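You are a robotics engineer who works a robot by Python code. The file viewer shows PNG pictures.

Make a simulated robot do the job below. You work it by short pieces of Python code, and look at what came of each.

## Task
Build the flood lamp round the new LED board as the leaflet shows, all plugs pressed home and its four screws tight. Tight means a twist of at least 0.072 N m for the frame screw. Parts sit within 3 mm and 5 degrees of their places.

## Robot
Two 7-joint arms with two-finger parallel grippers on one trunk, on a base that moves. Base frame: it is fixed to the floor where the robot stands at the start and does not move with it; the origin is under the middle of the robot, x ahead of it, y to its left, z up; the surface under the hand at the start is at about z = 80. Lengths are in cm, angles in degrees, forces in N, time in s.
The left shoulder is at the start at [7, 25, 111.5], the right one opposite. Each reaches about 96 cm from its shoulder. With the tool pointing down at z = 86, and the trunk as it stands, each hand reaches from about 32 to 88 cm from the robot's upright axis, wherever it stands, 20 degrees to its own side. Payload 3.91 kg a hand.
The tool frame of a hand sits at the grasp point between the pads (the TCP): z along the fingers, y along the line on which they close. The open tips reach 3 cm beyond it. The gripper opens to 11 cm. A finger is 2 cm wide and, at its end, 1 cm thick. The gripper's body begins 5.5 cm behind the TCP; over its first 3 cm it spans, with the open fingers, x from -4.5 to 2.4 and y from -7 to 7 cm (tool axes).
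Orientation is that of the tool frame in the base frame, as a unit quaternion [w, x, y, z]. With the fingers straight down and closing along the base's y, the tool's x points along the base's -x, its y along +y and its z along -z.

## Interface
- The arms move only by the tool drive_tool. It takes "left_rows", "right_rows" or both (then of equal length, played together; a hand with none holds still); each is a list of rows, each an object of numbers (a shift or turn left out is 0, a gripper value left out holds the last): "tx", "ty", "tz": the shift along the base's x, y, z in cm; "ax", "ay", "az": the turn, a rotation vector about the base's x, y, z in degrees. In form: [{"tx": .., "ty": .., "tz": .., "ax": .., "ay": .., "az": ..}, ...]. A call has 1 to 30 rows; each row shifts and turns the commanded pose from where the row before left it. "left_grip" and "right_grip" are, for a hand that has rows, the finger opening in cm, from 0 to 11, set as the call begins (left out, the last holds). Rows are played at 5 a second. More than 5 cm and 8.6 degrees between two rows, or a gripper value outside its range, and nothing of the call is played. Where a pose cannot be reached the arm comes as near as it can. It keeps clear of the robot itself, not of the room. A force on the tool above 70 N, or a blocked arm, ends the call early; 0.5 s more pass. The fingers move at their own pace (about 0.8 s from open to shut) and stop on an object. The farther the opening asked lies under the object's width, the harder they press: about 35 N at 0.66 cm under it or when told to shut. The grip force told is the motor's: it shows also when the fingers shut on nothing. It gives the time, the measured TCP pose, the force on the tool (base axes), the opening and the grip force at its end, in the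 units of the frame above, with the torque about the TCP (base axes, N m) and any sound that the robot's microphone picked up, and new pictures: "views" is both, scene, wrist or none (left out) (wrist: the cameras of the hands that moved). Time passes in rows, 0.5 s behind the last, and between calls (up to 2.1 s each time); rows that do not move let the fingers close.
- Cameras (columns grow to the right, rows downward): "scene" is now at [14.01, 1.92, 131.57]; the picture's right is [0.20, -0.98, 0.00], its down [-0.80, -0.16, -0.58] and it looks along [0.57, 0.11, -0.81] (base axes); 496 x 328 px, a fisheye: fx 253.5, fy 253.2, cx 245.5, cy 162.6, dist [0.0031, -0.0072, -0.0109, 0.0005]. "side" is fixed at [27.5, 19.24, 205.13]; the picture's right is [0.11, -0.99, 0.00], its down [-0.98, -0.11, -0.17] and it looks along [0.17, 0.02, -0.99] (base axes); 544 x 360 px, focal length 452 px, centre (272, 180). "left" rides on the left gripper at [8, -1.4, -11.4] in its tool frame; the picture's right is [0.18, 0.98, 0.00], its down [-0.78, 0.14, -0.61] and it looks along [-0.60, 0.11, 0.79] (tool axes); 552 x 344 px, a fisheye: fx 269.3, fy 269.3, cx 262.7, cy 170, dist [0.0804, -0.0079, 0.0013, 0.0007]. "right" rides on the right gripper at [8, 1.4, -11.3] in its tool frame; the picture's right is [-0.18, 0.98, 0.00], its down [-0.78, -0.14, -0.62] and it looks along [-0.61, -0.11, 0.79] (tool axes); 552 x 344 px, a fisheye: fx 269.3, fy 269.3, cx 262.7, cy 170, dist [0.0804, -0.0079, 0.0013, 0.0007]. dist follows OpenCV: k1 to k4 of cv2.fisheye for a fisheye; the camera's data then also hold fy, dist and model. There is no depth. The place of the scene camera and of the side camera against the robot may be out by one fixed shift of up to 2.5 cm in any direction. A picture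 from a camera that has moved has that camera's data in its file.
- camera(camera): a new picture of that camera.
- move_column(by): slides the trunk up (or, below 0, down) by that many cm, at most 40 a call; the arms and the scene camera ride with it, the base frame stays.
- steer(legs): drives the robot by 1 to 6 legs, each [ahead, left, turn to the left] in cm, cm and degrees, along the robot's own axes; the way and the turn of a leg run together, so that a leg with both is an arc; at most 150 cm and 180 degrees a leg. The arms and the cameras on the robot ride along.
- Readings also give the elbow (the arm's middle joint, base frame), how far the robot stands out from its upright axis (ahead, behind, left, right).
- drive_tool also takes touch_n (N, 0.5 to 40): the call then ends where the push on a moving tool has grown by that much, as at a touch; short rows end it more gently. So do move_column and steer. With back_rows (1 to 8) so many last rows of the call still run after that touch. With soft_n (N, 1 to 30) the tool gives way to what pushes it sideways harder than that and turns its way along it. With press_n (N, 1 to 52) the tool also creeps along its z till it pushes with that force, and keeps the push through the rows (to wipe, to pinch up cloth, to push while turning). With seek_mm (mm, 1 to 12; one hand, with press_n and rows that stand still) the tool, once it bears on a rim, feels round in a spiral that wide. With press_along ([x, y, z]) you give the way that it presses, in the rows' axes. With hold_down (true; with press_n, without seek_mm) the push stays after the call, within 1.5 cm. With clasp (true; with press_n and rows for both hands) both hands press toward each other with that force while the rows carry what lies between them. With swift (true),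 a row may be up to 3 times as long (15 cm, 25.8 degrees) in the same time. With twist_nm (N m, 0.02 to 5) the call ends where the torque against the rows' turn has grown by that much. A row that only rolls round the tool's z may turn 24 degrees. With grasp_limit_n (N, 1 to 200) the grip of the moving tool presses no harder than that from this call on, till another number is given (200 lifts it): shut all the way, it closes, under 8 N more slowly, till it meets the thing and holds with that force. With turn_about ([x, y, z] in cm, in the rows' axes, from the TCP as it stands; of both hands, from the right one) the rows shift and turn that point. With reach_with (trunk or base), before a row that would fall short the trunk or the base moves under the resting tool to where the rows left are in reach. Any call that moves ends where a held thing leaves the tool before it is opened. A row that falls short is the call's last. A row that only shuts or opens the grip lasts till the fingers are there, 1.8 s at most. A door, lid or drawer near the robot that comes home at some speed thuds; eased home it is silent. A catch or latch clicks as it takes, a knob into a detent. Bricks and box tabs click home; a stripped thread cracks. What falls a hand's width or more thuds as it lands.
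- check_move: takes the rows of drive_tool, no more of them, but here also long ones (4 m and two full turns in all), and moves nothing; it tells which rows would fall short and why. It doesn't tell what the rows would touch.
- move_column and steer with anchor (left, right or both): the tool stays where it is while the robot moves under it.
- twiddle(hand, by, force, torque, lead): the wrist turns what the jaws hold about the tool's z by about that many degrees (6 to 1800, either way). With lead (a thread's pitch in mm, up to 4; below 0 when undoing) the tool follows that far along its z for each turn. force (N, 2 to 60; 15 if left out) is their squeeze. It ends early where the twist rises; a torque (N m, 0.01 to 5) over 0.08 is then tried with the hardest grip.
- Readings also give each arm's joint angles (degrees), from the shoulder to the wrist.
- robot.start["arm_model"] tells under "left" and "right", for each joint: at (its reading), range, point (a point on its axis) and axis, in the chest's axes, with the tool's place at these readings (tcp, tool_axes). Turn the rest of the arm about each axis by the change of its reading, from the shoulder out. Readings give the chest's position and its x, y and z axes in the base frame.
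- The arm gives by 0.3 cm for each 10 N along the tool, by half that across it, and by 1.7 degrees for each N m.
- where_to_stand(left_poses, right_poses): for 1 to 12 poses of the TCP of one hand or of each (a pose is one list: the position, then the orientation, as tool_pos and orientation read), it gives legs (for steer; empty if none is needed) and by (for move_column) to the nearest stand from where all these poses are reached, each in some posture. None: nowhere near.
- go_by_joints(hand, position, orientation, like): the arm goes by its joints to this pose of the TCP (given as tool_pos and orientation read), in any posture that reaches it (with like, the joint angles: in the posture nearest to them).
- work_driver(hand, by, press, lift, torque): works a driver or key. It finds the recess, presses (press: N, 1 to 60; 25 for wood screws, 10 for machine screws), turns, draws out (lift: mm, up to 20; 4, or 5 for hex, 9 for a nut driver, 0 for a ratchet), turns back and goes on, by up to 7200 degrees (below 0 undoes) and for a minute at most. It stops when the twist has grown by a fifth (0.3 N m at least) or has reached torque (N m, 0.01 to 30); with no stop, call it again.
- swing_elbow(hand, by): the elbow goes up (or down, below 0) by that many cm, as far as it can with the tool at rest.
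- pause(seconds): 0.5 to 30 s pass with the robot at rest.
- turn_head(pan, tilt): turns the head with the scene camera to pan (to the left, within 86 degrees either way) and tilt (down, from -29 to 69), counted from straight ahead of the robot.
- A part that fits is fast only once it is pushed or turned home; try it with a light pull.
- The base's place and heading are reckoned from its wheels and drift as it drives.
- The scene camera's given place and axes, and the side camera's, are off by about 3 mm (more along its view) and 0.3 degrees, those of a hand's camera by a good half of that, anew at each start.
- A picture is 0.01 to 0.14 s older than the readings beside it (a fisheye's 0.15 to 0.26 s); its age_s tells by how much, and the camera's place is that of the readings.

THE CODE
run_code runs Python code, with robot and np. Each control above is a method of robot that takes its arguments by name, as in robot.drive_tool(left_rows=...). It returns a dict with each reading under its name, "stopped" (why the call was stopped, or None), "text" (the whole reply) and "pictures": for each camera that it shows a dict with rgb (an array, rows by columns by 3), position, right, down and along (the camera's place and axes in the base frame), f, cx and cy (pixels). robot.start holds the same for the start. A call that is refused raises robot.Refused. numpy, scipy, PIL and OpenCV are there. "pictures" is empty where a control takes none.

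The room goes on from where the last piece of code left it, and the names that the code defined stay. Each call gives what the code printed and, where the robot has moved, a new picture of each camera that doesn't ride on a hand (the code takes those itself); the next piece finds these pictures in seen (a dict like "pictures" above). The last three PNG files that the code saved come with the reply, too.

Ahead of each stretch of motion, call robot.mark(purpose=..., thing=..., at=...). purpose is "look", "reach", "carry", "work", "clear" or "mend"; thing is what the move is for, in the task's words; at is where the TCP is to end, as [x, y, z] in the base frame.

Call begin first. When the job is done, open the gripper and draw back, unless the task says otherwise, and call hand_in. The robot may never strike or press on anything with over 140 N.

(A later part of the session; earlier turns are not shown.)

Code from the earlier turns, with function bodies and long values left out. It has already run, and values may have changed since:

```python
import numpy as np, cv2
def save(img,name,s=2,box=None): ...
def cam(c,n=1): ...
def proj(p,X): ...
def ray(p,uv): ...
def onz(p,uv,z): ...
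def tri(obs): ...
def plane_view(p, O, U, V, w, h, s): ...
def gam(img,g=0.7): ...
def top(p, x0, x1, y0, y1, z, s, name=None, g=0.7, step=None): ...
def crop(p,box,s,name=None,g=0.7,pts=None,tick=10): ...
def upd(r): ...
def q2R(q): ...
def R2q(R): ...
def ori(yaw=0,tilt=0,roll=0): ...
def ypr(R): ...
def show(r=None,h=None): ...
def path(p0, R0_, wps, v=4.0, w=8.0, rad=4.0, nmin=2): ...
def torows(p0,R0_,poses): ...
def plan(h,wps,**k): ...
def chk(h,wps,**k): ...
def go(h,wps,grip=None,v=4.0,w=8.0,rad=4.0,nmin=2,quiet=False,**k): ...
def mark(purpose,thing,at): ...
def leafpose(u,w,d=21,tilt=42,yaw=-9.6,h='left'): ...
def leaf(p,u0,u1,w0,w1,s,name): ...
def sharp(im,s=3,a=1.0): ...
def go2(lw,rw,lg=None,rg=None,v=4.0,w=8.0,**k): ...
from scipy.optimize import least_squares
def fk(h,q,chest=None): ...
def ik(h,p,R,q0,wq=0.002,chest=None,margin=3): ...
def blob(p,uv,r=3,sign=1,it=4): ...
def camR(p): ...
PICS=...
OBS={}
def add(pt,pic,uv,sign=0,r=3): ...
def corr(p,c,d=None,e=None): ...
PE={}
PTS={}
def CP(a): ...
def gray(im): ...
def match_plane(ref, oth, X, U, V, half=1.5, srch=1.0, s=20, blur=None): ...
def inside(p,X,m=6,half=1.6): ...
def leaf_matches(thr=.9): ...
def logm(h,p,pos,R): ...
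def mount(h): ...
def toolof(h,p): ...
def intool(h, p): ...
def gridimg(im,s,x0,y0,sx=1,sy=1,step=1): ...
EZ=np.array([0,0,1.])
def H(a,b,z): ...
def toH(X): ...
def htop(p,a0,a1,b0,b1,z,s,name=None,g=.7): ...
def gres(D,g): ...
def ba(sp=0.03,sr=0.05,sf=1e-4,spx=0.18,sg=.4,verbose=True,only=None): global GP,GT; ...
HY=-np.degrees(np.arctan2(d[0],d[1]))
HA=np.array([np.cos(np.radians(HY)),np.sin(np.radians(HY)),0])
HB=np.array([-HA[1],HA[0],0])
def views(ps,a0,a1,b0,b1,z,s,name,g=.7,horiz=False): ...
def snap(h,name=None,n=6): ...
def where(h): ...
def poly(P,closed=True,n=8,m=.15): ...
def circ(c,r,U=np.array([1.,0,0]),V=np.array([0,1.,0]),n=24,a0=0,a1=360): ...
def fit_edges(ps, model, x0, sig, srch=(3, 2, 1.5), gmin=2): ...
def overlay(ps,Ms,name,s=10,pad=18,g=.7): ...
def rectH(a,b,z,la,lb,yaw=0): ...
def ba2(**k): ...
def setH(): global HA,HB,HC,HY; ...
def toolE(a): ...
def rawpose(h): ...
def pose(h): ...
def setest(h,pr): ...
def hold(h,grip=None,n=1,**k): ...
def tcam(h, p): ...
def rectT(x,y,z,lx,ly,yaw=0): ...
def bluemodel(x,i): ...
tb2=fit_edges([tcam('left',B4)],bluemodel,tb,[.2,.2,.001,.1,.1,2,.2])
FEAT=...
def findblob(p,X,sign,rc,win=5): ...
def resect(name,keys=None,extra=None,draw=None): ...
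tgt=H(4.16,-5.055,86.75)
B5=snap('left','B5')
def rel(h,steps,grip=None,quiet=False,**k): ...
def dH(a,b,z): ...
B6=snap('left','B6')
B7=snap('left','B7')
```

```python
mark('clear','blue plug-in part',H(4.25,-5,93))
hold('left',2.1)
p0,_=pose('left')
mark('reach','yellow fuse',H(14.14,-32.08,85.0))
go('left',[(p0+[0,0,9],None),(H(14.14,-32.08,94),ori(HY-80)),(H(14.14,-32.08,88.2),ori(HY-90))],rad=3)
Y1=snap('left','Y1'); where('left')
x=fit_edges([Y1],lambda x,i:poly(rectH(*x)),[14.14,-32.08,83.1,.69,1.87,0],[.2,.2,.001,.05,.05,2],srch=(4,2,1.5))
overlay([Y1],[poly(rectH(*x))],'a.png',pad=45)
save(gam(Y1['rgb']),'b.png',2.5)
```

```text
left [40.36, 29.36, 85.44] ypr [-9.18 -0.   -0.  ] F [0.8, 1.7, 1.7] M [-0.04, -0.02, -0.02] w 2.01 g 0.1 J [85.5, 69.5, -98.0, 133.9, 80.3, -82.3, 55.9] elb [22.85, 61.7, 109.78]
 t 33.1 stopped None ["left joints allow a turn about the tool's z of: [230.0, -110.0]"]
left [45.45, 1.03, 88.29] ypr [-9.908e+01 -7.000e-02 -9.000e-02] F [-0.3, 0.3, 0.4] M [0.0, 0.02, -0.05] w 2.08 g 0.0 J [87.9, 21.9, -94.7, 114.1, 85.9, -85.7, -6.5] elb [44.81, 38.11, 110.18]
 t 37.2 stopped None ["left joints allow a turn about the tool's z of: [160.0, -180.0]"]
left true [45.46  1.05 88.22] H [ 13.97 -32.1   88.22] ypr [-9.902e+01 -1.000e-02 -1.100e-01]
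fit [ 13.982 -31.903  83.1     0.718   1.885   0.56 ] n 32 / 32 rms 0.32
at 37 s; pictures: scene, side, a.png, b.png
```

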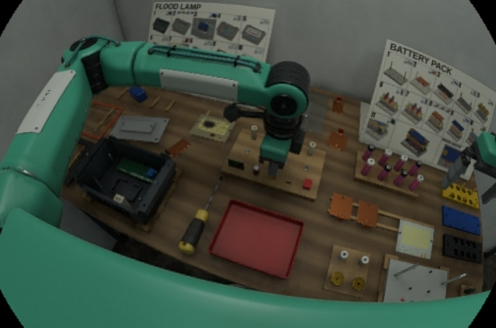

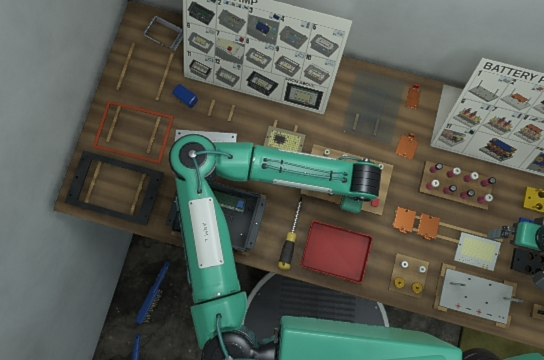

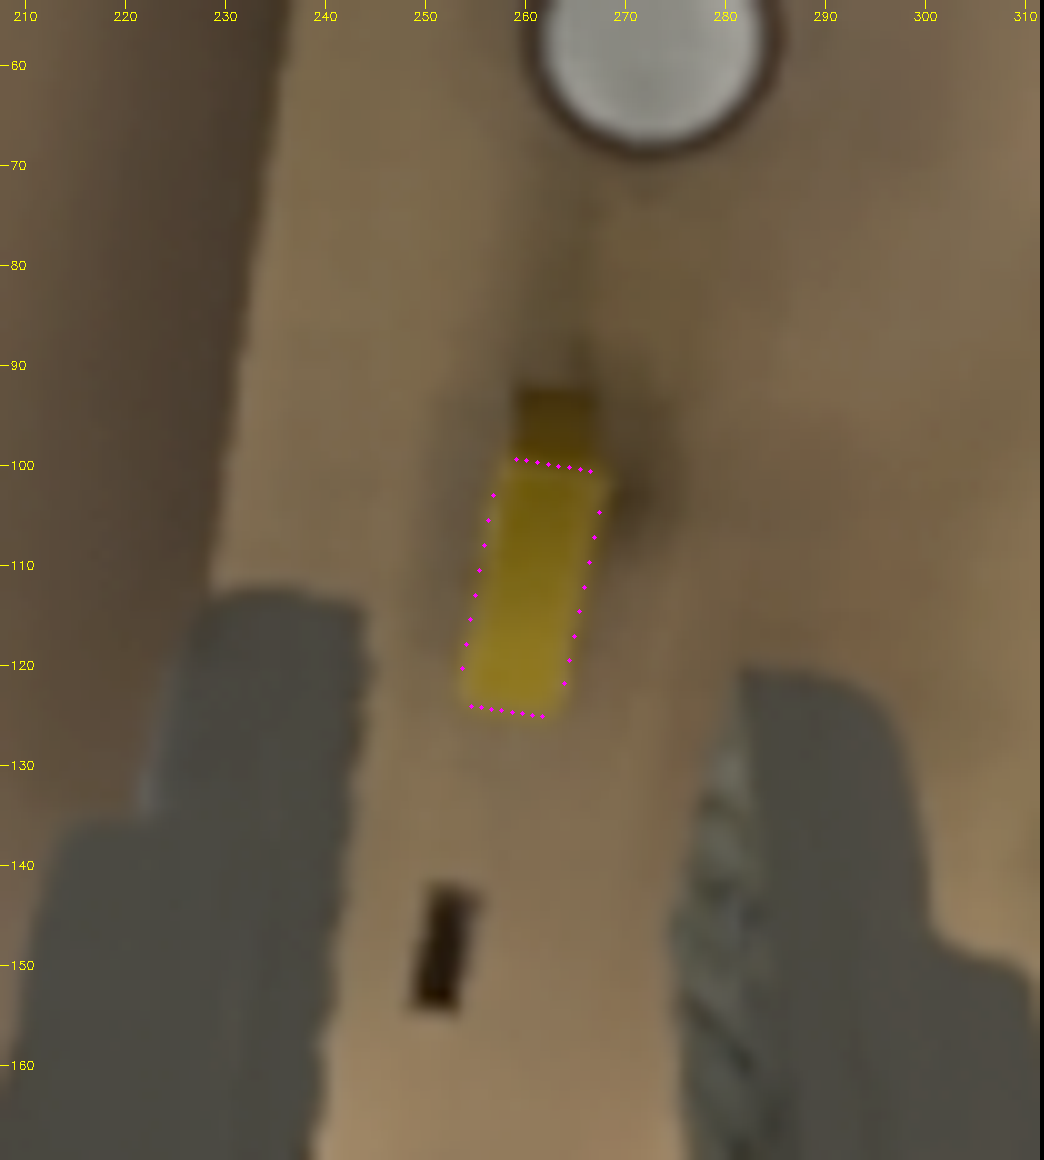

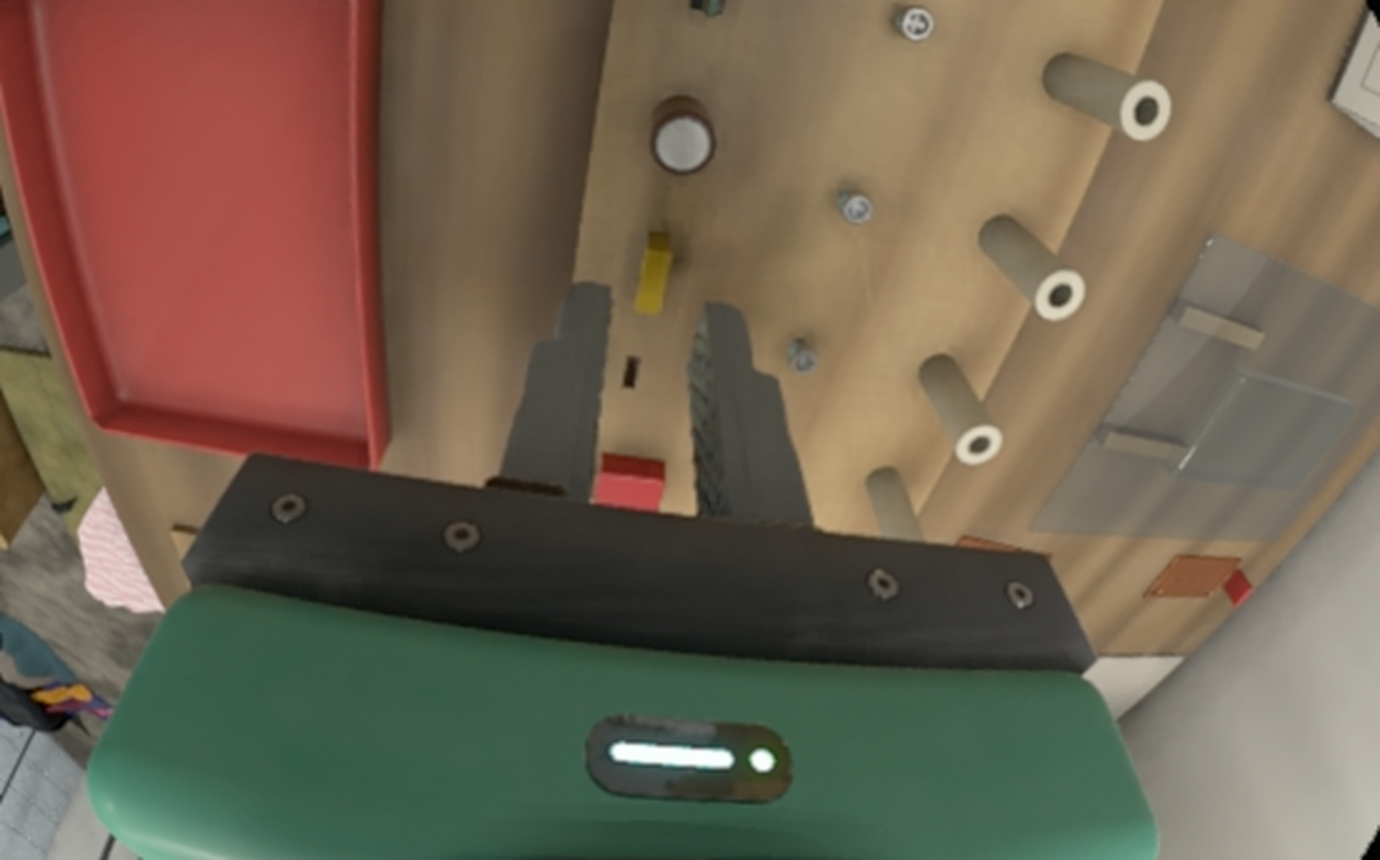

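```python
import time; t0=time.time()
for i in range(4): FEAT['sp%d'%i]=(-1,.3)
def addfeat(name,keys,tol=1.0):
    q=CP(name); got=[]
    for k in keys:
        u=findblob(q,PTS[k],*FEAT[k],win=3)
        if u is not None and np.linalg.norm(u-proj(q,PTS[k]))<tol: OBS.setdefault(k,{})[name]=u; got.append(k)
    return got
HK=[k for k in FEAT if not k.startswith('sp')]
for nm in('B5','B7'): print(addfeat(nm,[k for k in HK if k not in('fuse2','blue1','blue2')],.7))
add('cap','Y1',(272.7,57),1,12)
for k,uv in(('sp0',(458,44)),('sp1',(423.5,117.5)),('sp2',(391,177))): add(k,'Y1',uv,-1,6)
add('yelT','Y1',proj(Y1,H(*x[:3])))
for a in('T1','RL1'):
    xx=fit_edges([CP(a)],lambda x,i:poly(rectH(*x)),[14.14,-32.08,83.1,.69,1.87,0],[.2,.2,.001,.05,.05,2]); add('yelT',a,proj(CP(a),H(*xx[:3])))
ba2(); setH(); print(time.time()-t0)
print({k:toH(X).round(2).tolist() for k,X in PTS.items() if not k.startswith('lf')})
setest('left',toolE('Y1')); where('left'); print(toH(toolE('B7')[0]))
```

```text
['holeLF', 'holeRF', 'pinL', 'pinR', 'studLF', 'studRF', 'fuse1', 'cap1', 'cap2', 'card1', 'card2']
['holeLF', 'holeRF', 'studLF', 'studRF', 'fuse1', 'cap1', 'cap2', 'card1', 'card2']
fit [ 14.131 -32.087  83.1     0.689   1.865   2.737] n 32 / 32 rms 0.1
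fit [ 14.147 -32.028  83.1     0.649   1.907  -0.311] n 31 / 32 rms 0.1
left [ 0.137  0.019 -0.221 -0.014  0.196 -0.005  0.   ] sd [0.033 0.063 0.068 0.067 0.063 0.048 0.   ]
right [ 0.035  0.256 -0.07   0.127 -0.023 -0.107 -0.   ] sd [0.037 0.065 0.069 0.107 0.084 0.062 0.   ]
side [-0.279  0.612 -0.371 -0.063  0.163 -0.099  0.   ] sd [0.371 0.433 0.144 0.2   0.169 0.055 0.   ]
scene [0.215 0.917 0.193 0.083 0.16  0.135 0.   ] sd [0.216 0.312 0.291 0.318 0.256 0.157 0.   ]
L0 17 rms 0.1 [-0.    0.08 -0.05  0.09 -0.01 -0.02] []
H1 44 rms 0.09 [ 0.07 -0.02  0.06  0.02 -0.06  0.08] []
T1 10 rms 0.09 [-0.05  0.1  -0.01  0.05  0.04 -0.06] []
LF1 15 rms 0.03 [-0.03 -0.02 -0.02 -0.01  0.04 -0.02] []
LF2 28 rms 0.06 [-0.04  0.01  0.02 -0.17  0.01 -0.01] []
R0 34 rms 0.08 [-0.01  0.1  -0.02  0.1   0.03 -0.01] []
RL1 9 rms 0.08 [ 0.01 -0.03 -0.02 -0.04  0.03  0.  ] []
S2 18 rms 0.13 [-0.  0.  0. -0.  0.  0.] []
C2 4 rms 0.1 [-0.   -0.   -0.   -0.   -0.01 -0.02] []
B2 7 rms 0.07 [ 0.11 -0.02  0.08  0.15 -0.15 -0.15] []
B4 18 rms 0.1 [-0.01 -0.09 -0.06 -0.05  0.07 -0.03] []
B5 11 rms 0.14 [-0.06  0.05  0.08 -0.08  0.01  0.03] []
B7 9 rms 0.11 [-0.06 -0.01 -0.01  0.14  0.    0.03] []
Y1 5 rms 0.06 [ 0.07 -0.15 -0.05 -0.05 -0.02  0.01] []
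cost 152.4 dof 242 GP [ 2.65 -6.83  4.35  2.39] [-0.1  0.2  0.1  0.   0.  -0.1 -0.1 -0.2 -0.1  0.1 -0.   0.2  0.1 -0.
 -0.1 -0.2]
[36.75 34.96 88.17] -9.09
16.225900888442993
{'holeLN': [-5.19, 10.87, 88.19], 'holeLF': [5.19, 10.88, 88.17], 'holeRF': [5.19, -10.87, 88.16], 'pinL': [0.01, 10.83, 89.09], 'studLN': [-3.58, 7.55, 85.84], 'studLF': [3.61, 7.53, 85.75], 'studRN': [-3.58, -7.55, 85.88], 'studRF': [3.61, -7.59, 85.82], 'card1': [4.2, 4.09, 82.24], 'card2': [4.21, 3.1, 82.24], 'blue1': [4.2, -4.58, 82.26], 'blue2': [4.19, -5.38, 82.3], 'red1': [-5.78, -2.6, 86.19], 'red2': [-5.79, -3.37, 86.21], 'holeRN': [-5.19, -10.87, 88.17], 'pinR': [0.04, -10.86, 89.14], 'plRN': [15.22, 1.14, 81.12], 'plRF': [22.29, 2.58, 81.14], 'plLF': [19.21, 17.47, 81.21], 'sp0': [24.1, -24.01, 85.49], 'sp1': [24.11, -29.02, 85.48], 'sp2': [24.13, -34.02, 85.48], 'sp3': [24.15, -39.04, 85.47], 'cap': [14.14, -28.03, 83.71], 'bh1': [25.12, -16.81, 81.06], 'bh2': [24.95, -6.83, 80.96], 'cu1': [15.04, -49.56, 80.91], 'cu2': [15.08, -56.28, 80.87], 'led2': [9.92, -75.49, 81.29], 'blueT': [14.12, -36.05, 83.1], 'fuse2': [4.19, -2.85, 82.29], 'fuse1': [4.21, -1.94, 82.26], 'cap2': [4.15, -0.33, 82.36], 'cap1': [4.24, 0.33, 82.19], 'yelT': [14.1, -32.04, 83.14]}
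left true [45.54  0.9  88.09] H [ 14.05 -32.25  88.09] ypr [-98.94   0.11  -0.11]
[ 4.28373484 -5.02306027 85.49400725]
at 37 s; pictures: none, as the robot has not moved
```

```python
def fixpts():
    for k,b in (('cap2',-.3),('cap1',.31)): PTS[k]=H(4.2,b,82.26)
fixpts()
PAD=np.array([0,.06,0])
Ry=ori(HY-90)
g=PTS['yelT']-Ry.apply(PAD); g[2]=85.0
mark('reach','yellow fuse',g)
go('left',[(g,Ry)],v=1.5)
hold('left',0.0)
Y2=snap('left','Y2'); where('left')
def ymodel(x,i): return poly(rectT(*x))
ty=fit_edges([tcam('left',Y2)],ymodel,[0,0.06,1.85,1.87,.69,0],[.2,.2,.001,.05,.1,2])
p0,_=pose('left')
mark('carry','yellow fuse',H(4.2,-2.39,85.6))
go('left',[(p0+[0,0,2],None),(p0+[0,0,10],None),(H(4.2,-2.39,95),Ry),(H(4.2,-2.39,88.6),Ry)],rad=3.5)
Y3=snap('left','Y3'); q=resect('Y3',[k for k in HK if k[:4]!='blue'])
ty2=fit_edges([tcam('left',Y3)],ymodel,ty,[.2,.2,.001,.05,.1,2])
overlay([tcam('left',Y2),tcam('left',Y3)],[ymodel(ty,0),ymodel(ty2,0)],'a.png',pad=25)
save(gam(Y3['rgb']),'b.png',2.5)
```

```text
left [45.38, 1.14, 85.26] ypr [-9.908e+01  1.000e-02 -1.600e-01] F [-0.7, -0.4, -0.1] M [-0.04, -0.02, 0.02] w 2.08 g 0.1 J [85.3, 21.8, -96.7, 113.5, 82.6, -84.0, -6.7] elb [44.64, 37.88, 108.37]
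 t 38.3 stopped None ["left joints allow a turn about the tool's z of: [160.0, -180.0]"]
left [45.36, 1.14, 85.29] ypr [-9.949e+01  1.000e-02 -1.600e-01] F [0.1, -0.5, 1.0] M [0.0, -0.01, -0.02] w 0.6 g 34.8 J [85.4, 21.8, -96.6, 113.5, 82.7, -84.1, -7.2] elb [44.7, 38.13, 108.63]
 t 38.9 stopped None ["left joints allow a turn about the tool's z of: [160.0, -180.0]"]
left true [45.41  1.19 85.21] H [ 13.89 -31.98  85.21] ypr [-9.949e+01  2.000e-02 -2.000e-01]
fit [ 0.012  0.123  1.85   1.701  0.534 -4.489] n 30 / 32 rms 0.51
left [40.53, 32.06, 88.71] ypr [-9.908e+01  1.600e-01  1.000e-02] F [0.6, 0.1, 0.8] M [-0.01, 0.02, -0.04] w 0.6 g 35.2 J [86.6, 74.0, -93.3, 133.4, 84.7, -85.7, -39.4] elb [20.01, 63.13, 110.69]
 t 42.0 stopped None ["left joints allow a turn about the tool's z of: [130.0, -210.0]"]
resect Y3 ['studRN', 'cap1', 'cap2', 'card1', 'card2'] rms 0.19 [-0.02  0.21  0.12  0.02  0.03 -0.05]
left true [40.48 32.31 88.85] H [ 4.1  -2.03 88.85] ypr [-9.891e+01  2.100e-01  8.000e-02]
fit [ 0.067  0.112  1.85   1.828  0.505 -3.433] n 32 / 32 rms 0.42
at 42 s; pictures: scene, side, a.png, b.png
```

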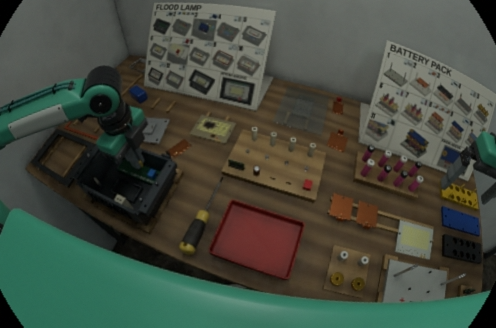

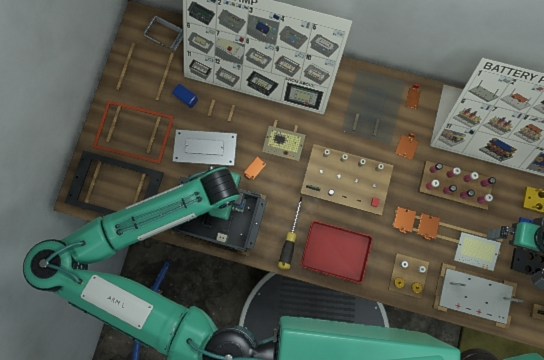

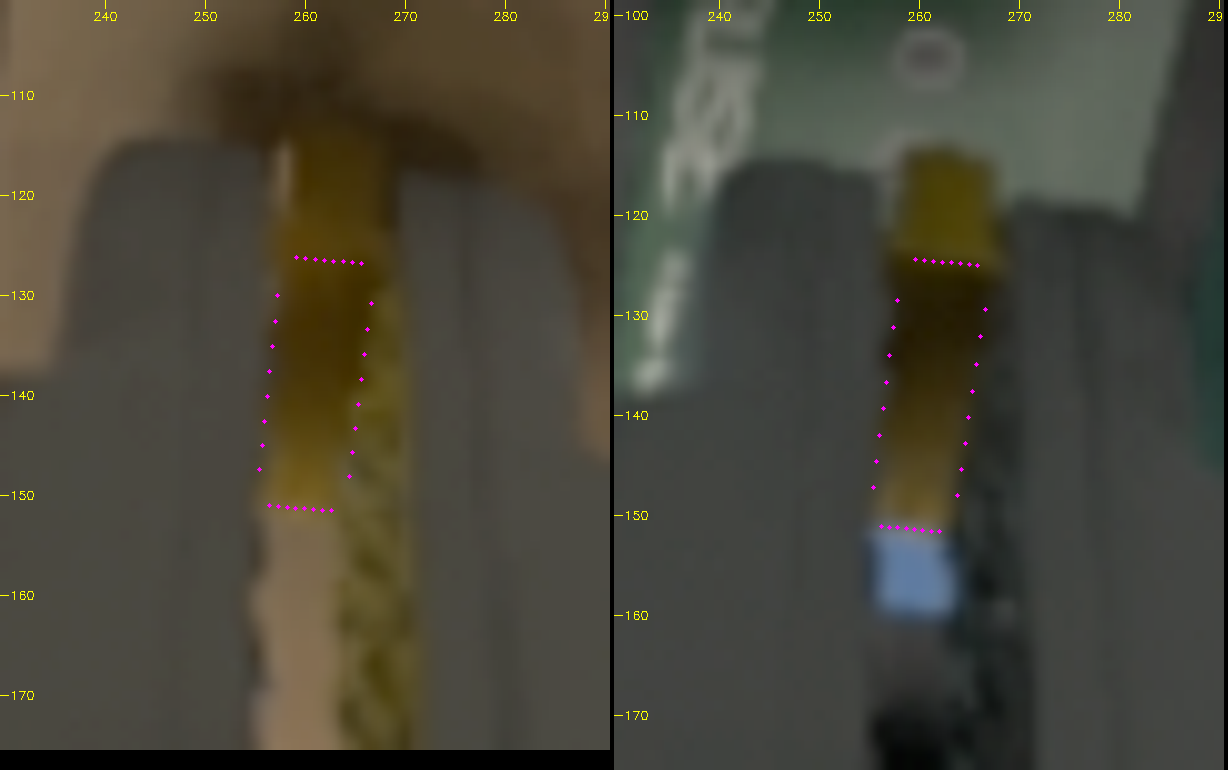

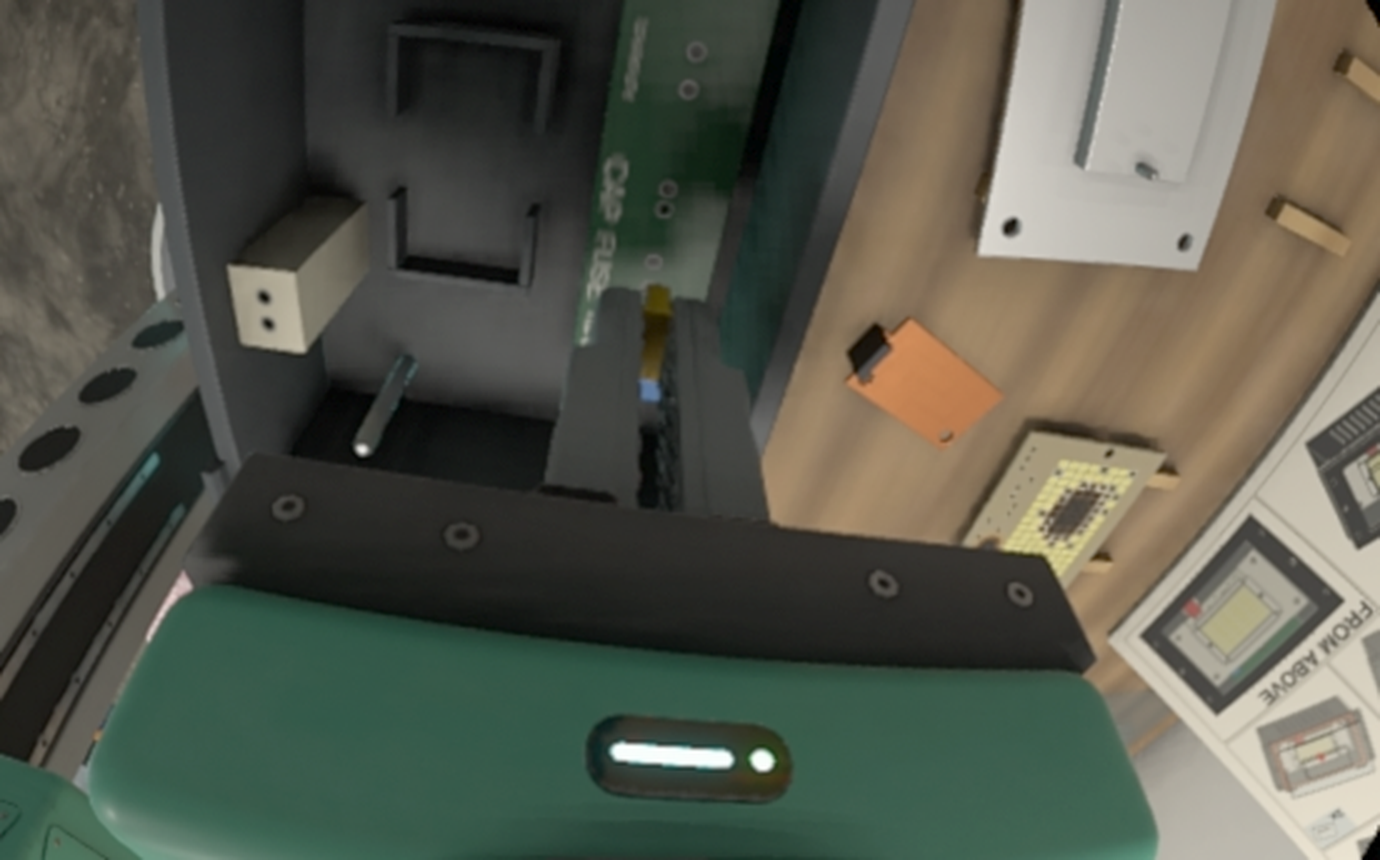

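```python
print(addfeat('Y3',['studRN','cap1','cap2','card1','card2','fuse1'],1.2))
add('red1','Y3',(105.5,118.3),-1,3); add('red2','Y3',(106.7,129.5),-1,3); add('plRN','Y3',(404,90.5),-1,4); add('plRF','Y3',(473.7,97),-1,4); add('bh2','Y3',(443.5,181),-1,3)
ba2(); setH()
print({k:toH(X).round(2).tolist() for k,X in PTS.items() if not k.startswith('lf')})
setest('left',toolE('Y3')); where('left'); print(toH(toolE('B7')[0]))
def recorr(name):
    q=corr(*PICS[name]); q['tool']=toolof(PICS[name][1],PICS[name][0]); return tcam(None,q)
fit_edges([recorr('B7')],bluemodel,[0,.07,1.7,1.87,1.5,0,1.52],[.2,.2,.001,.1,.1,2,.2])
ty2=fit_edges([recorr('Y3')],ymodel,[0,.07,1.9,1.87,.6,0],[.2,.2,.001,.05,.1,.2])
```

```text
['studRN', 'cap1', 'cap2', 'card1', 'card2']
left [ 0.126  0.005 -0.245 -0.022  0.152 -0.013  0.   ] sd [0.031 0.063 0.066 0.065 0.061 0.046 0.   ]
right [ 0.056  0.247 -0.09   0.138 -0.034 -0.112 -0.   ] sd [0.035 0.065 0.068 0.107 0.084 0.061 0.   ]
side [-0.156  0.652 -0.332 -0.056  0.115 -0.106 -0.   ] sd [0.367 0.432 0.139 0.2   0.167 0.055 0.   ]
scene [0.222 0.929 0.184 0.081 0.178 0.108 0.   ] sd [0.215 0.311 0.291 0.318 0.256 0.157 0.   ]
L0 17 rms 0.11 [-0.01  0.08 -0.06  0.11  0.    0.01] []
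H1 44 rms 0.11 [ 0.07 -0.06  0.04  0.01 -0.09  0.1 ] []
T1 10 rms 0.09 [-0.05  0.08 -0.01  0.02  0.04 -0.05] []
LF1 15 rms 0.03 [-0.03 -0.01 -0.03 -0.01  0.04 -0.01] []
LF2 28 rms 0.06 [-0.04  0.01  0.02 -0.18  0.02  0.02] []
R0 34 rms 0.07 [-0.01  0.09 -0.02  0.09  0.04 -0.02] []
RL1 9 rms 0.08 [ 0.01 -0.03 -0.01 -0.04  0.02  0.01] []
S2 18 rms 0.13 [-0.  0.  0. -0.  0.  0.] []
C2 4 rms 0.1 [-0.   -0.   -0.   -0.01 -0.01 -0.02] []
B2 7 rms 0.07 [ 0.11 -0.01  0.08  0.16 -0.18 -0.13] []
B4 18 rms 0.1 [-0.   -0.1  -0.08 -0.06  0.07 -0.  ] []
B5 11 rms 0.14 [-0.05  0.04  0.06 -0.1   0.01  0.04] []
B7 9 rms 0.11 [-0.05 -0.01 -0.03  0.12 -0.    0.04] []
Y1 5 rms 0.06 [ 0.07 -0.18 -0.04 -0.07 -0.02  0.02] []
Y3 10 rms 0.09 [-0.01  0.1   0.07  0.07  0.07 -0.16] []
cost 175.8 dof 262 GP [ 2.58 -6.76  4.42  2.43] [-0.1  0.2  0.1  0.  -0.  -0.1 -0.1 -0.2 -0.1  0.1 -0.   0.2  0.1 -0.
 -0.1 -0.2]
[36.73 34.93 88.16] -9.09
{'holeLN': [-5.2, 10.87, 88.16], 'holeLF': [5.2, 10.88, 88.15], 'holeRF': [5.19, -10.88, 88.16], 'pinL': [0.01, 10.83, 89.07], 'studLN': [-3.58, 7.55, 85.82], 'studLF': [3.61, 7.53, 85.73], 'studRN': [-3.58, -7.55, 85.87], 'studRF': [3.61, -7.59, 85.81], 'card1': [4.2, 4.07, 82.24], 'card2': [4.19, 3.07, 82.25], 'blue1': [4.2, -4.59, 82.25], 'blue2': [4.19, -5.38, 82.29], 'red1': [-5.78, -2.6, 86.16], 'red2': [-5.78, -3.38, 86.17], 'holeRN': [-5.19, -10.87, 88.16], 'pinR': [0.04, -10.86, 89.14], 'plRN': [15.21, 1.17, 81.12], 'plRF': [22.27, 2.6, 81.15], 'plLF': [19.2, 17.47, 81.22], 'sp0': [24.08, -23.99, 85.52], 'sp1': [24.09, -29.0, 85.51], 'sp2': [24.1, -33.99, 85.51], 'sp3': [24.12, -39.01, 85.51], 'cap': [14.12, -28.01, 83.74], 'bh1': [25.1, -16.8, 81.09], 'bh2': [24.92, -6.86, 81.03], 'cu1': [15.02, -49.53, 80.95], 'cu2': [15.07, -56.24, 80.92], 'led2': [9.93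, -75.43, 81.29], 'blueT': [14.11, -36.02, 83.13], 'fuse2': [4.19, -2.86, 82.28], 'fuse1': [4.21, -1.95, 82.25], 'cap2': [4.2, -0.31, 82.27], 'cap1': [4.17, 0.27, 82.32], 'yelT': [14.08, -32.01, 83.17]}
left true [40.47 32.21 88.8 ] H [ 4.12 -2.1  88.8 ] ypr [-9.903e+01  1.600e-01  3.000e-02]
[ 4.30247485 -4.99984863 85.47491955]
fit [ 0.107  0.054  1.7    1.896  1.456 -0.521  1.408] n 40 / 40 rms 0.53
fit [ 0.049  0.094  1.9    1.835  0.51  -0.221] n 31 / 32 rms 0.52
at 42 s; pictures: none, as the robot has not moved
```

```python
def settle(h,name,tgt,R,keys,drop,touch=4,extra=None,first=.25):
    # picture, resection, last correction while starting down; then straight down to the touch
    snap(h,name); q=resect(name,keys,extra); p,Rn=pose(h); d=tgt-p; print('corr',(d@HA).round(2),(d@HB).round(2))
    if np.hypot(d[0],d[1])>.35: print('too far, stop'); return None
    n=int(np.ceil((drop-first)/.2))
    return rel(h,[[d[0],d[1],-first]]+[[0,0,-.2]]*n,touch_n=touch)
for k in('red1','red2'): FEAT[k]=(-1,.11)
tgt=H(4.135,-2.5,86.75)
go('left',[(tgt,Ry)],v=1.2)
mark('work','yellow fuse',H(4.135,-2.5,85.6))
KY=['studRN','cap1','cap2','card1','card2','red1','red2','plRN','plRF']; FEAT['plRN']=FEAT['plRF']=(-1,.25)
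r=settle('left','Y4',tgt,Ry,KY,1.4)
Y5=snap('left','Y5'); q=resect('Y5',KY)
crop(Y5,(200,40,330,170),7,'b.png');
```

```text
left [40.5, 31.63, 86.62] ypr [-99.01  -0.1    0.24] F [0.5, -0.4, 0.0] M [-0.01, -0.01, 0.01] w 0.58 g 34.6 J [84.2, 73.0, -94.6, 133.3, 81.4, -83.7, -38.2] elb [20.45, 62.5, 110.08]
 t 43.0 stopped None ["left joints allow a turn about the tool's z of: [130.0, -210.0]"]
resect Y4 ['cap1', 'cap2'] rms 0.24 [-0.06  0.08 -0.02  0.04  0.03 -0.  ]
left true [40.38 31.64 86.52] H [ 4.12 -2.67 86.52] ypr [-9.9e+01 -4.0e-02  3.1e-01]
corr 0.02 0.17
left [40.46, 31.78, 86.29] ypr [-9.901e+01  6.000e-02  2.500e-01] F [-1.4, -1.8, 0.0] M [-0.04, 0.02, 0.01] w 0.58 g 35.0 J [83.8, 73.4, -94.6, 133.0, 81.1, -83.3, -38.8] elb [20.25, 62.71, 110.32]
 t 44.2 stopped stopped in row 4 (left hand): the force on the tool changed by as much as was asked; the commanded pose now lies on the row's line, as far along as the tool got ["left joints allow a turn about the tool's z of: [130.0, -210.0]", "stopped in row 4 (left hand): the force on the tool changed by as much as was asked; the commanded pose now lies on the row's line, as far along as the tool got"]
resect Y5 ['cap1', 'cap2', 'red1', 'red2', 'plRN', 'plRF'] rms 0.31 [-0.1  -0.04 -0.01 -0.06 -0.07  0.03]
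left true [40.4  31.93 86.34] H [ 4.1  -2.39 86.34] ypr [-9.904e+01  5.000e-02  2.900e-01]
at 44 s; pictures: scene, side, b.png
```

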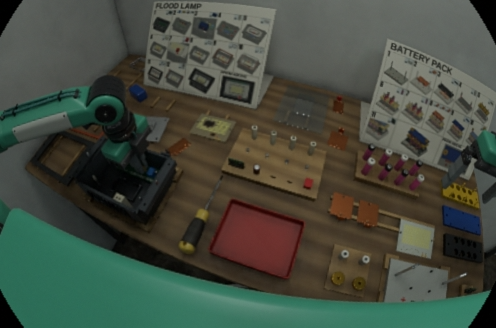

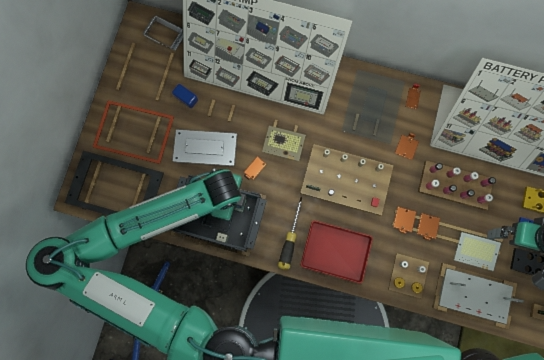

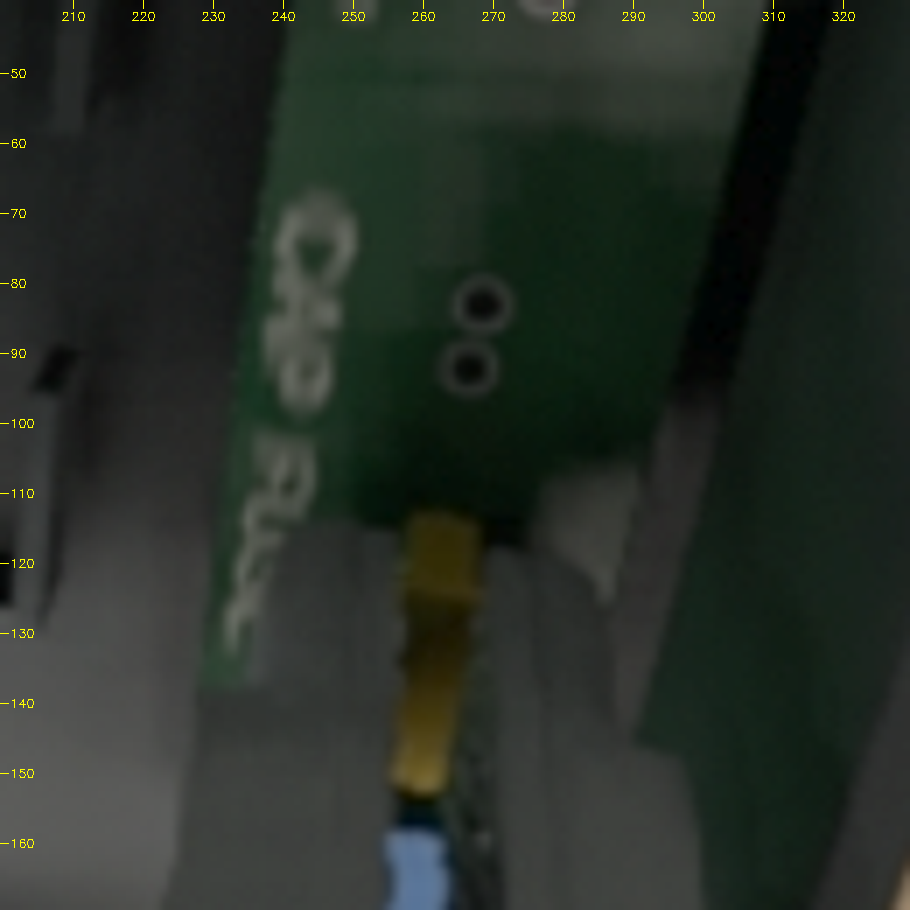

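```python
r=hold('left',n=3,press_n=18,seek_mm=2)
Y6=snap('left','Y6'); q=resect('Y6',KY)
crop(Y6,(200,40,330,170),7,'b.png');
```

```text
left [40.57, 31.74, 85.7] ypr [-9.901e+01  6.000e-02  2.500e-01] F [-1.5, -1.0, 1.5] M [-0.08, 0.07, 0.01] w 0.58 g 35.2 J [82.8, 73.2, -94.7, 132.7, 80.3, -82.7, -38.8] elb [20.57, 62.62, 109.79]
 t 47.3 stopped stopped in row 3 (left hand): it sank and bears again, or is held from two sides; the commanded pose is now the measured one ["left joints allow a turn about the tool's z of: [130.0, -210.0]", 'the left tool went since the first touch: [0.04, 0.03, -0.57]', 'heard: snap', 'stopped in row 3 (left hand): it sank and bears again, or is held from two sides; the commanded pose is now the measured one']
resect Y6 ['cap1', 'cap2', 'card1', 'red1', 'red2'] rms 0.19 [-0.11  0.    0.07 -0.02  0.02 -0.46]
left true [40.43 31.87 85.68] H [ 4.14 -2.44 85.68] ypr [-9.935e+01  8.000e-02  3.000e-01]
at 47 s; pictures: scene, side, b.png
```

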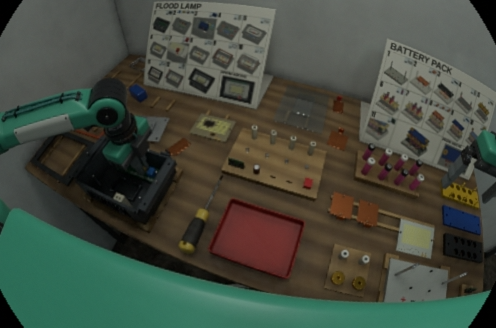

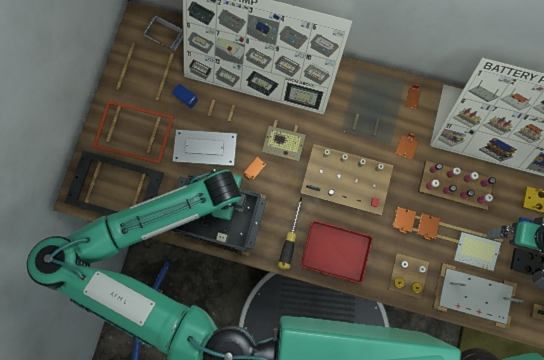

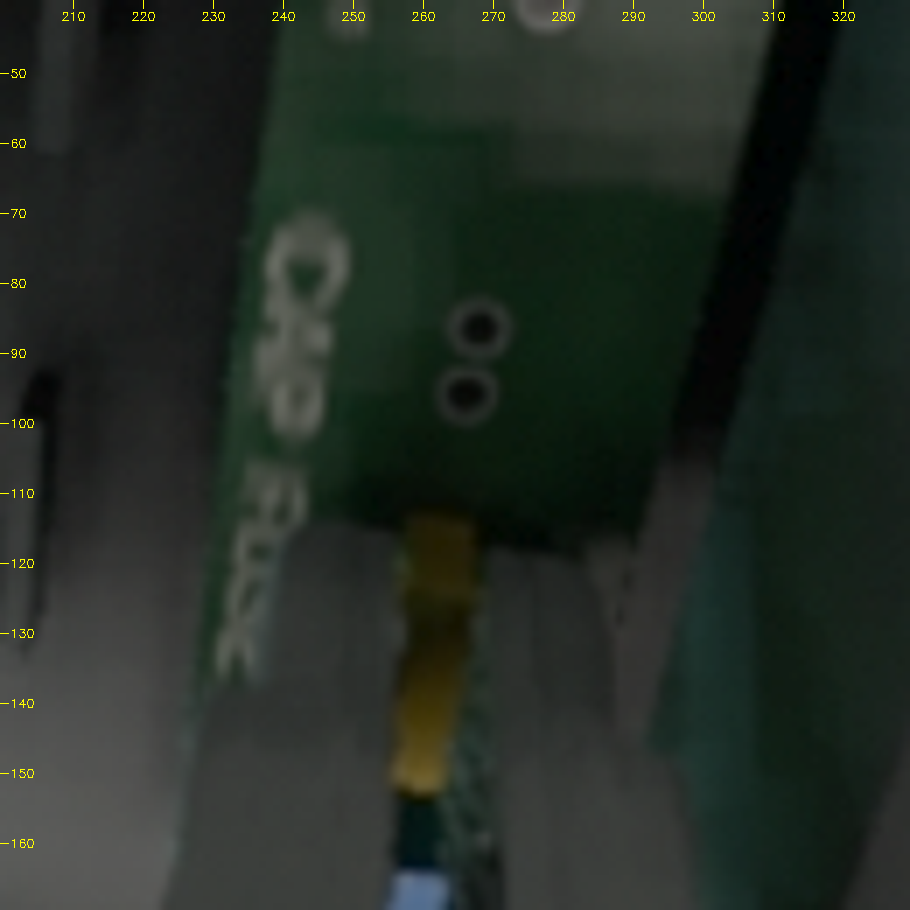

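```python
mark('clear','yellow fuse',H(4.14,-2.44,93))
hold('left',1.5)
p0,_=pose('left')
c=PTS['cap']; 
mark('reach','capacitor',[c[0],c[1],85.4])
go('left',[(p0+[0,0,9],None),([c[0],c[1],94],Ry),([c[0],c[1],88.6],Ry)],rad=3,grip=2.0)
K1=snap('left','K1'); q=resect('K1',['sp0','sp1','sp2'])
cc=fit_edges([q],lambda x,i:circ(np.array([x[0],x[1],c[2]]),x[2]),[c[0],c[1],.58],[.2,.2,.05]); print(toH(np.r_[cc[:2],0]))
overlay([q],[circ(np.array([cc[0],cc[1],c[2]]),cc[2])],'a.png',pad=35)
save(gam(K1['rgb']),'b.png',2.5)
```

```text
left [40.57, 31.8, 85.53] ypr [-9.901e+01  6.000e-02  2.500e-01] F [0.2, 0.6, -0.5] M [-0.01, 0.02, 0.01] w 1.45 g 0.0 J [82.6, 73.2, -94.8, 132.7, 80.0, -82.5, -38.7] elb [20.67, 62.69, 109.78]
 t 48.6 stopped None ["left joints allow a turn about the tool's z of: [130.0, -210.0]"]
left [46.41, 5.05, 88.62] ypr [-9.901e+01  6.000e-02  2.500e-01] F [0.0, 0.1, 0.1] M [-0.01, 0.03, -0.01] w 1.95 g 0.1 J [87.3, 28.1, -92.8, 116.8, 85.6, -87.4, -10.2] elb [43.15, 42.12, 109.78]
 t 52.1 stopped None ["left joints allow a turn about the tool's z of: [160.0, -180.0]"]
resect K1 ['sp0', 'sp1'] rms 0.1 [ 0.03 -0.11  0.01 -0.02 -0.03 -0.03]
left true [46.31  5.01 88.6 ] H [ 14.18 -28.04  88.6 ] ypr [-9.897e+01  1.000e-02  2.800e-01]
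fit [46.172  5.064  0.623] n 24 / 24 rms 0.21
[ 14.03671556 -28.00526115   0.        ]
at 52 s; pictures: scene, side, a.png, b.png
```

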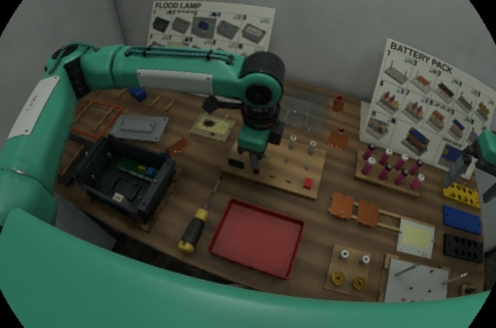

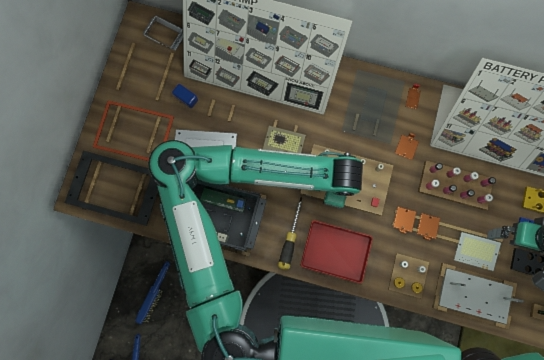

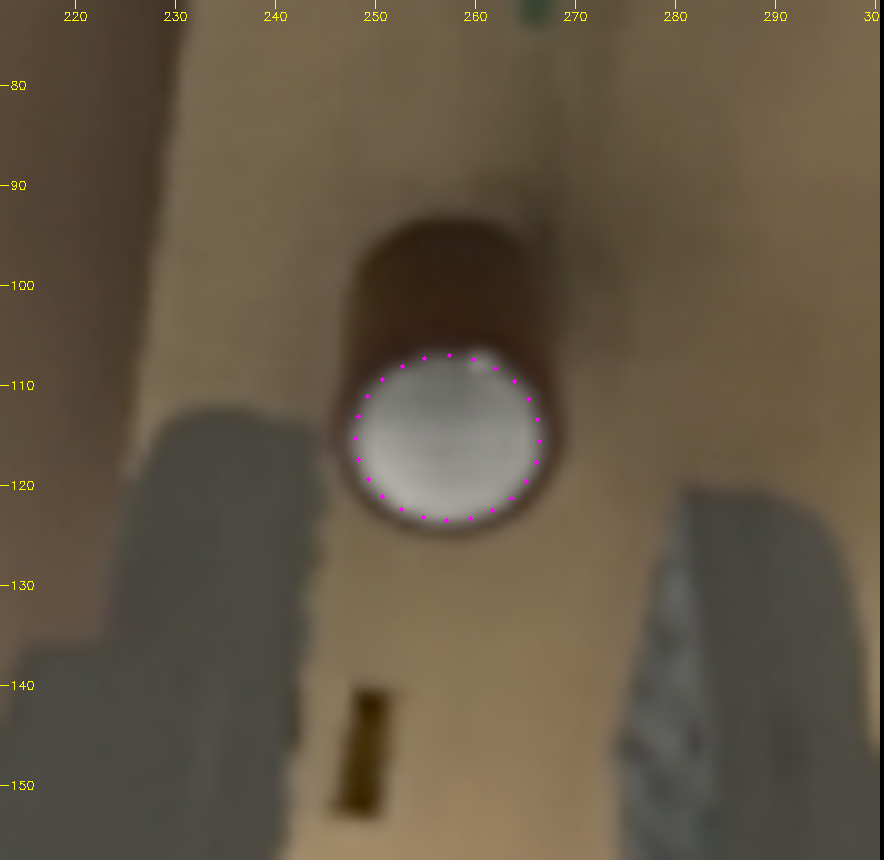

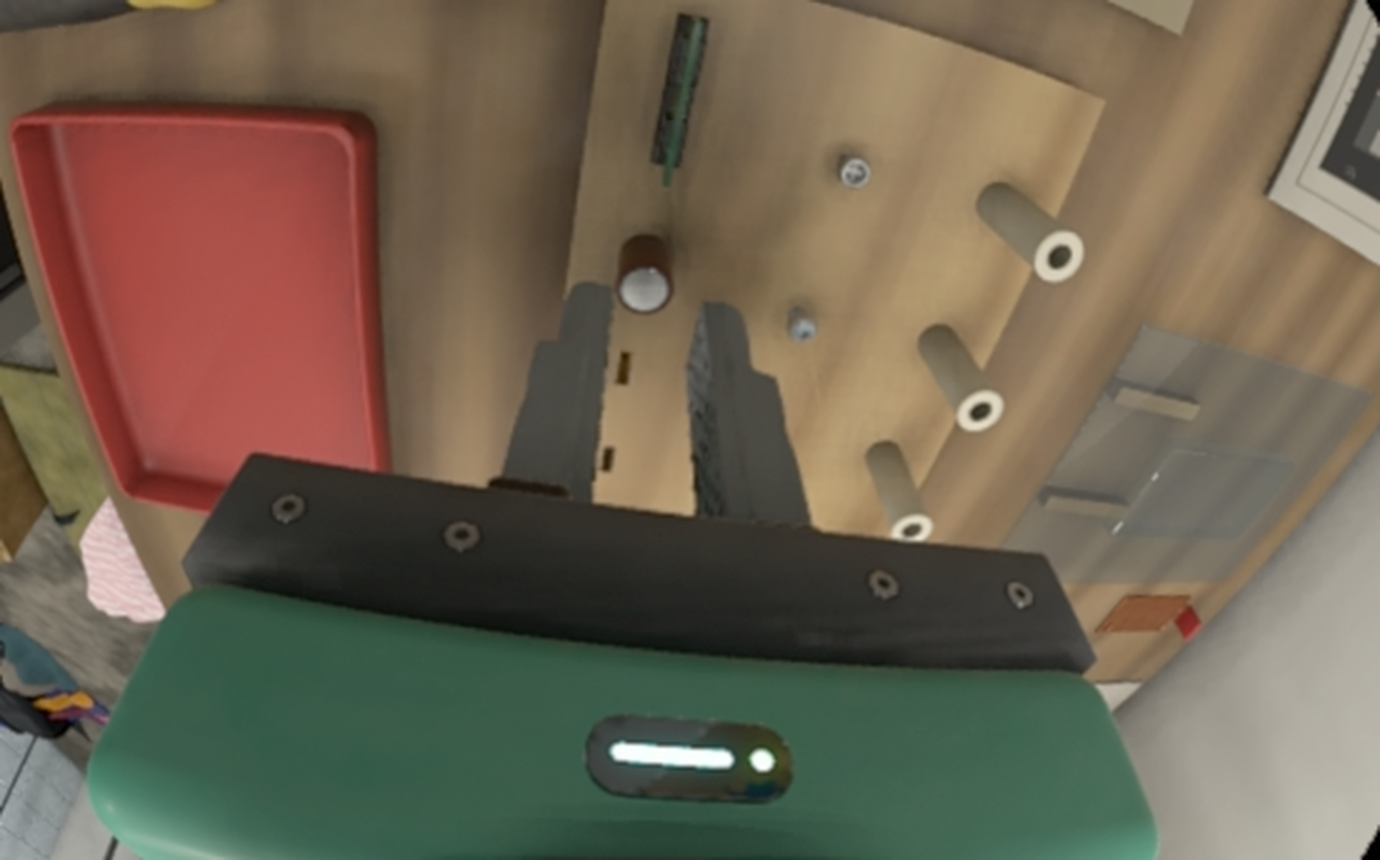

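```python
g=np.array([cc[0],cc[1],85.45])-Ry.apply(PAD)
go('left',[(g,Ry)],v=1.2,grip=2.6)
hold('left',0.7)
K2=snap('left','K2'); p0,_=where('left')
zt=p0[2]-c[2]; print(zt)
cmodel=lambda x,i:circ(np.array([x[0],x[1],x[2]]),x[3])
tc=fit_edges([tcam('left',K2)],cmodel,[0,.06,zt,.62],[.2,.2,.001,.05])
mark('carry','capacitor',H(4.2,0,86.05))
go('left',[(p0+[0,0,2],None),(p0+[0,0,9.7],None),(H(4.15,-.1,95.2),Ry),(H(4.15,-.1,87.6),Ry)],rad=3.5)
KC=['studRN','card1','card2','red1','red2','plRN','plRF','studLN','studLF']
K3=snap('left','K3'); q=resect('K3',KC)
tc2=fit_edges([tcam('left',K3)],cmodel,tc,[.2,.2,.001,.05])
overlay([tcam('left',K2),tcam('left',K3)],[cmodel(tc,0),cmodel(tc2,0)],'a.png',pad=25)
save(gam(K3['rgb']),'b.png',2.5)
```

```text
left [46.21, 5.04, 85.62] ypr [-99.01  -0.1    0.24] F [0.8, -0.3, -0.5] M [-0.01, -0.01, 0.0] w 2.57 g 0.1 J [84.6, 28.0, -94.7, 116.5, 82.1, -85.6, -10.0] elb [43.21, 41.83, 107.73]
 t 53.5 stopped None ["left joints allow a turn about the tool's z of: [160.0, -180.0]"]
left [46.23, 5.04, 85.64] ypr [-99.24  -0.1    0.24] F [1.6, -0.4, 0.5] M [-0.03, -0.05, -0.01] w 1.44 g 24.4 J [84.6, 27.9, -94.7, 116.5, 82.1, -85.7, -10.2] elb [43.21, 41.83, 107.73]
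 t 54.1 stopped None ["left joints allow a turn about the tool's z of: [160.0, -180.0]"]
left true [46.12  5.1  85.58] H [ 13.98 -27.97  85.58] ypr [-99.22  -0.16   0.21]
1.8441232514790045
fit [-0.107  0.038  1.844  0.632] n 24 / 24 rms 0.32
left [40.9, 34.24, 87.68] ypr [-99.33   0.19  -0.31] F [-0.5, -0.1, -1.0] M [-0.02, 0.0, -0.06] w 1.44 g 24.3 J [80.8, 76.5, -89.4, 131.5, 83.1, -85.1, -44.1] elb [18.22, 63.36, 110.08]
 t 57.7 stopped None ["left joints allow a turn about the tool's z of: [120.0, -210.0]"]
resect K3 ['card1', 'card2', 'red1', 'red2'] rms 0.16 [-0.24  0.04 -0.02  0.01  0.01 -0.27]
left true [40.65 34.35 87.57] H [3.960e+00 5.000e-02 8.757e+01] ypr [-99.47   0.25  -0.21]
fit [-0.116  0.043  1.844  0.621] n 24 / 24 rms 0.19
at 58 s; pictures: scene, side, a.png, b.png
```

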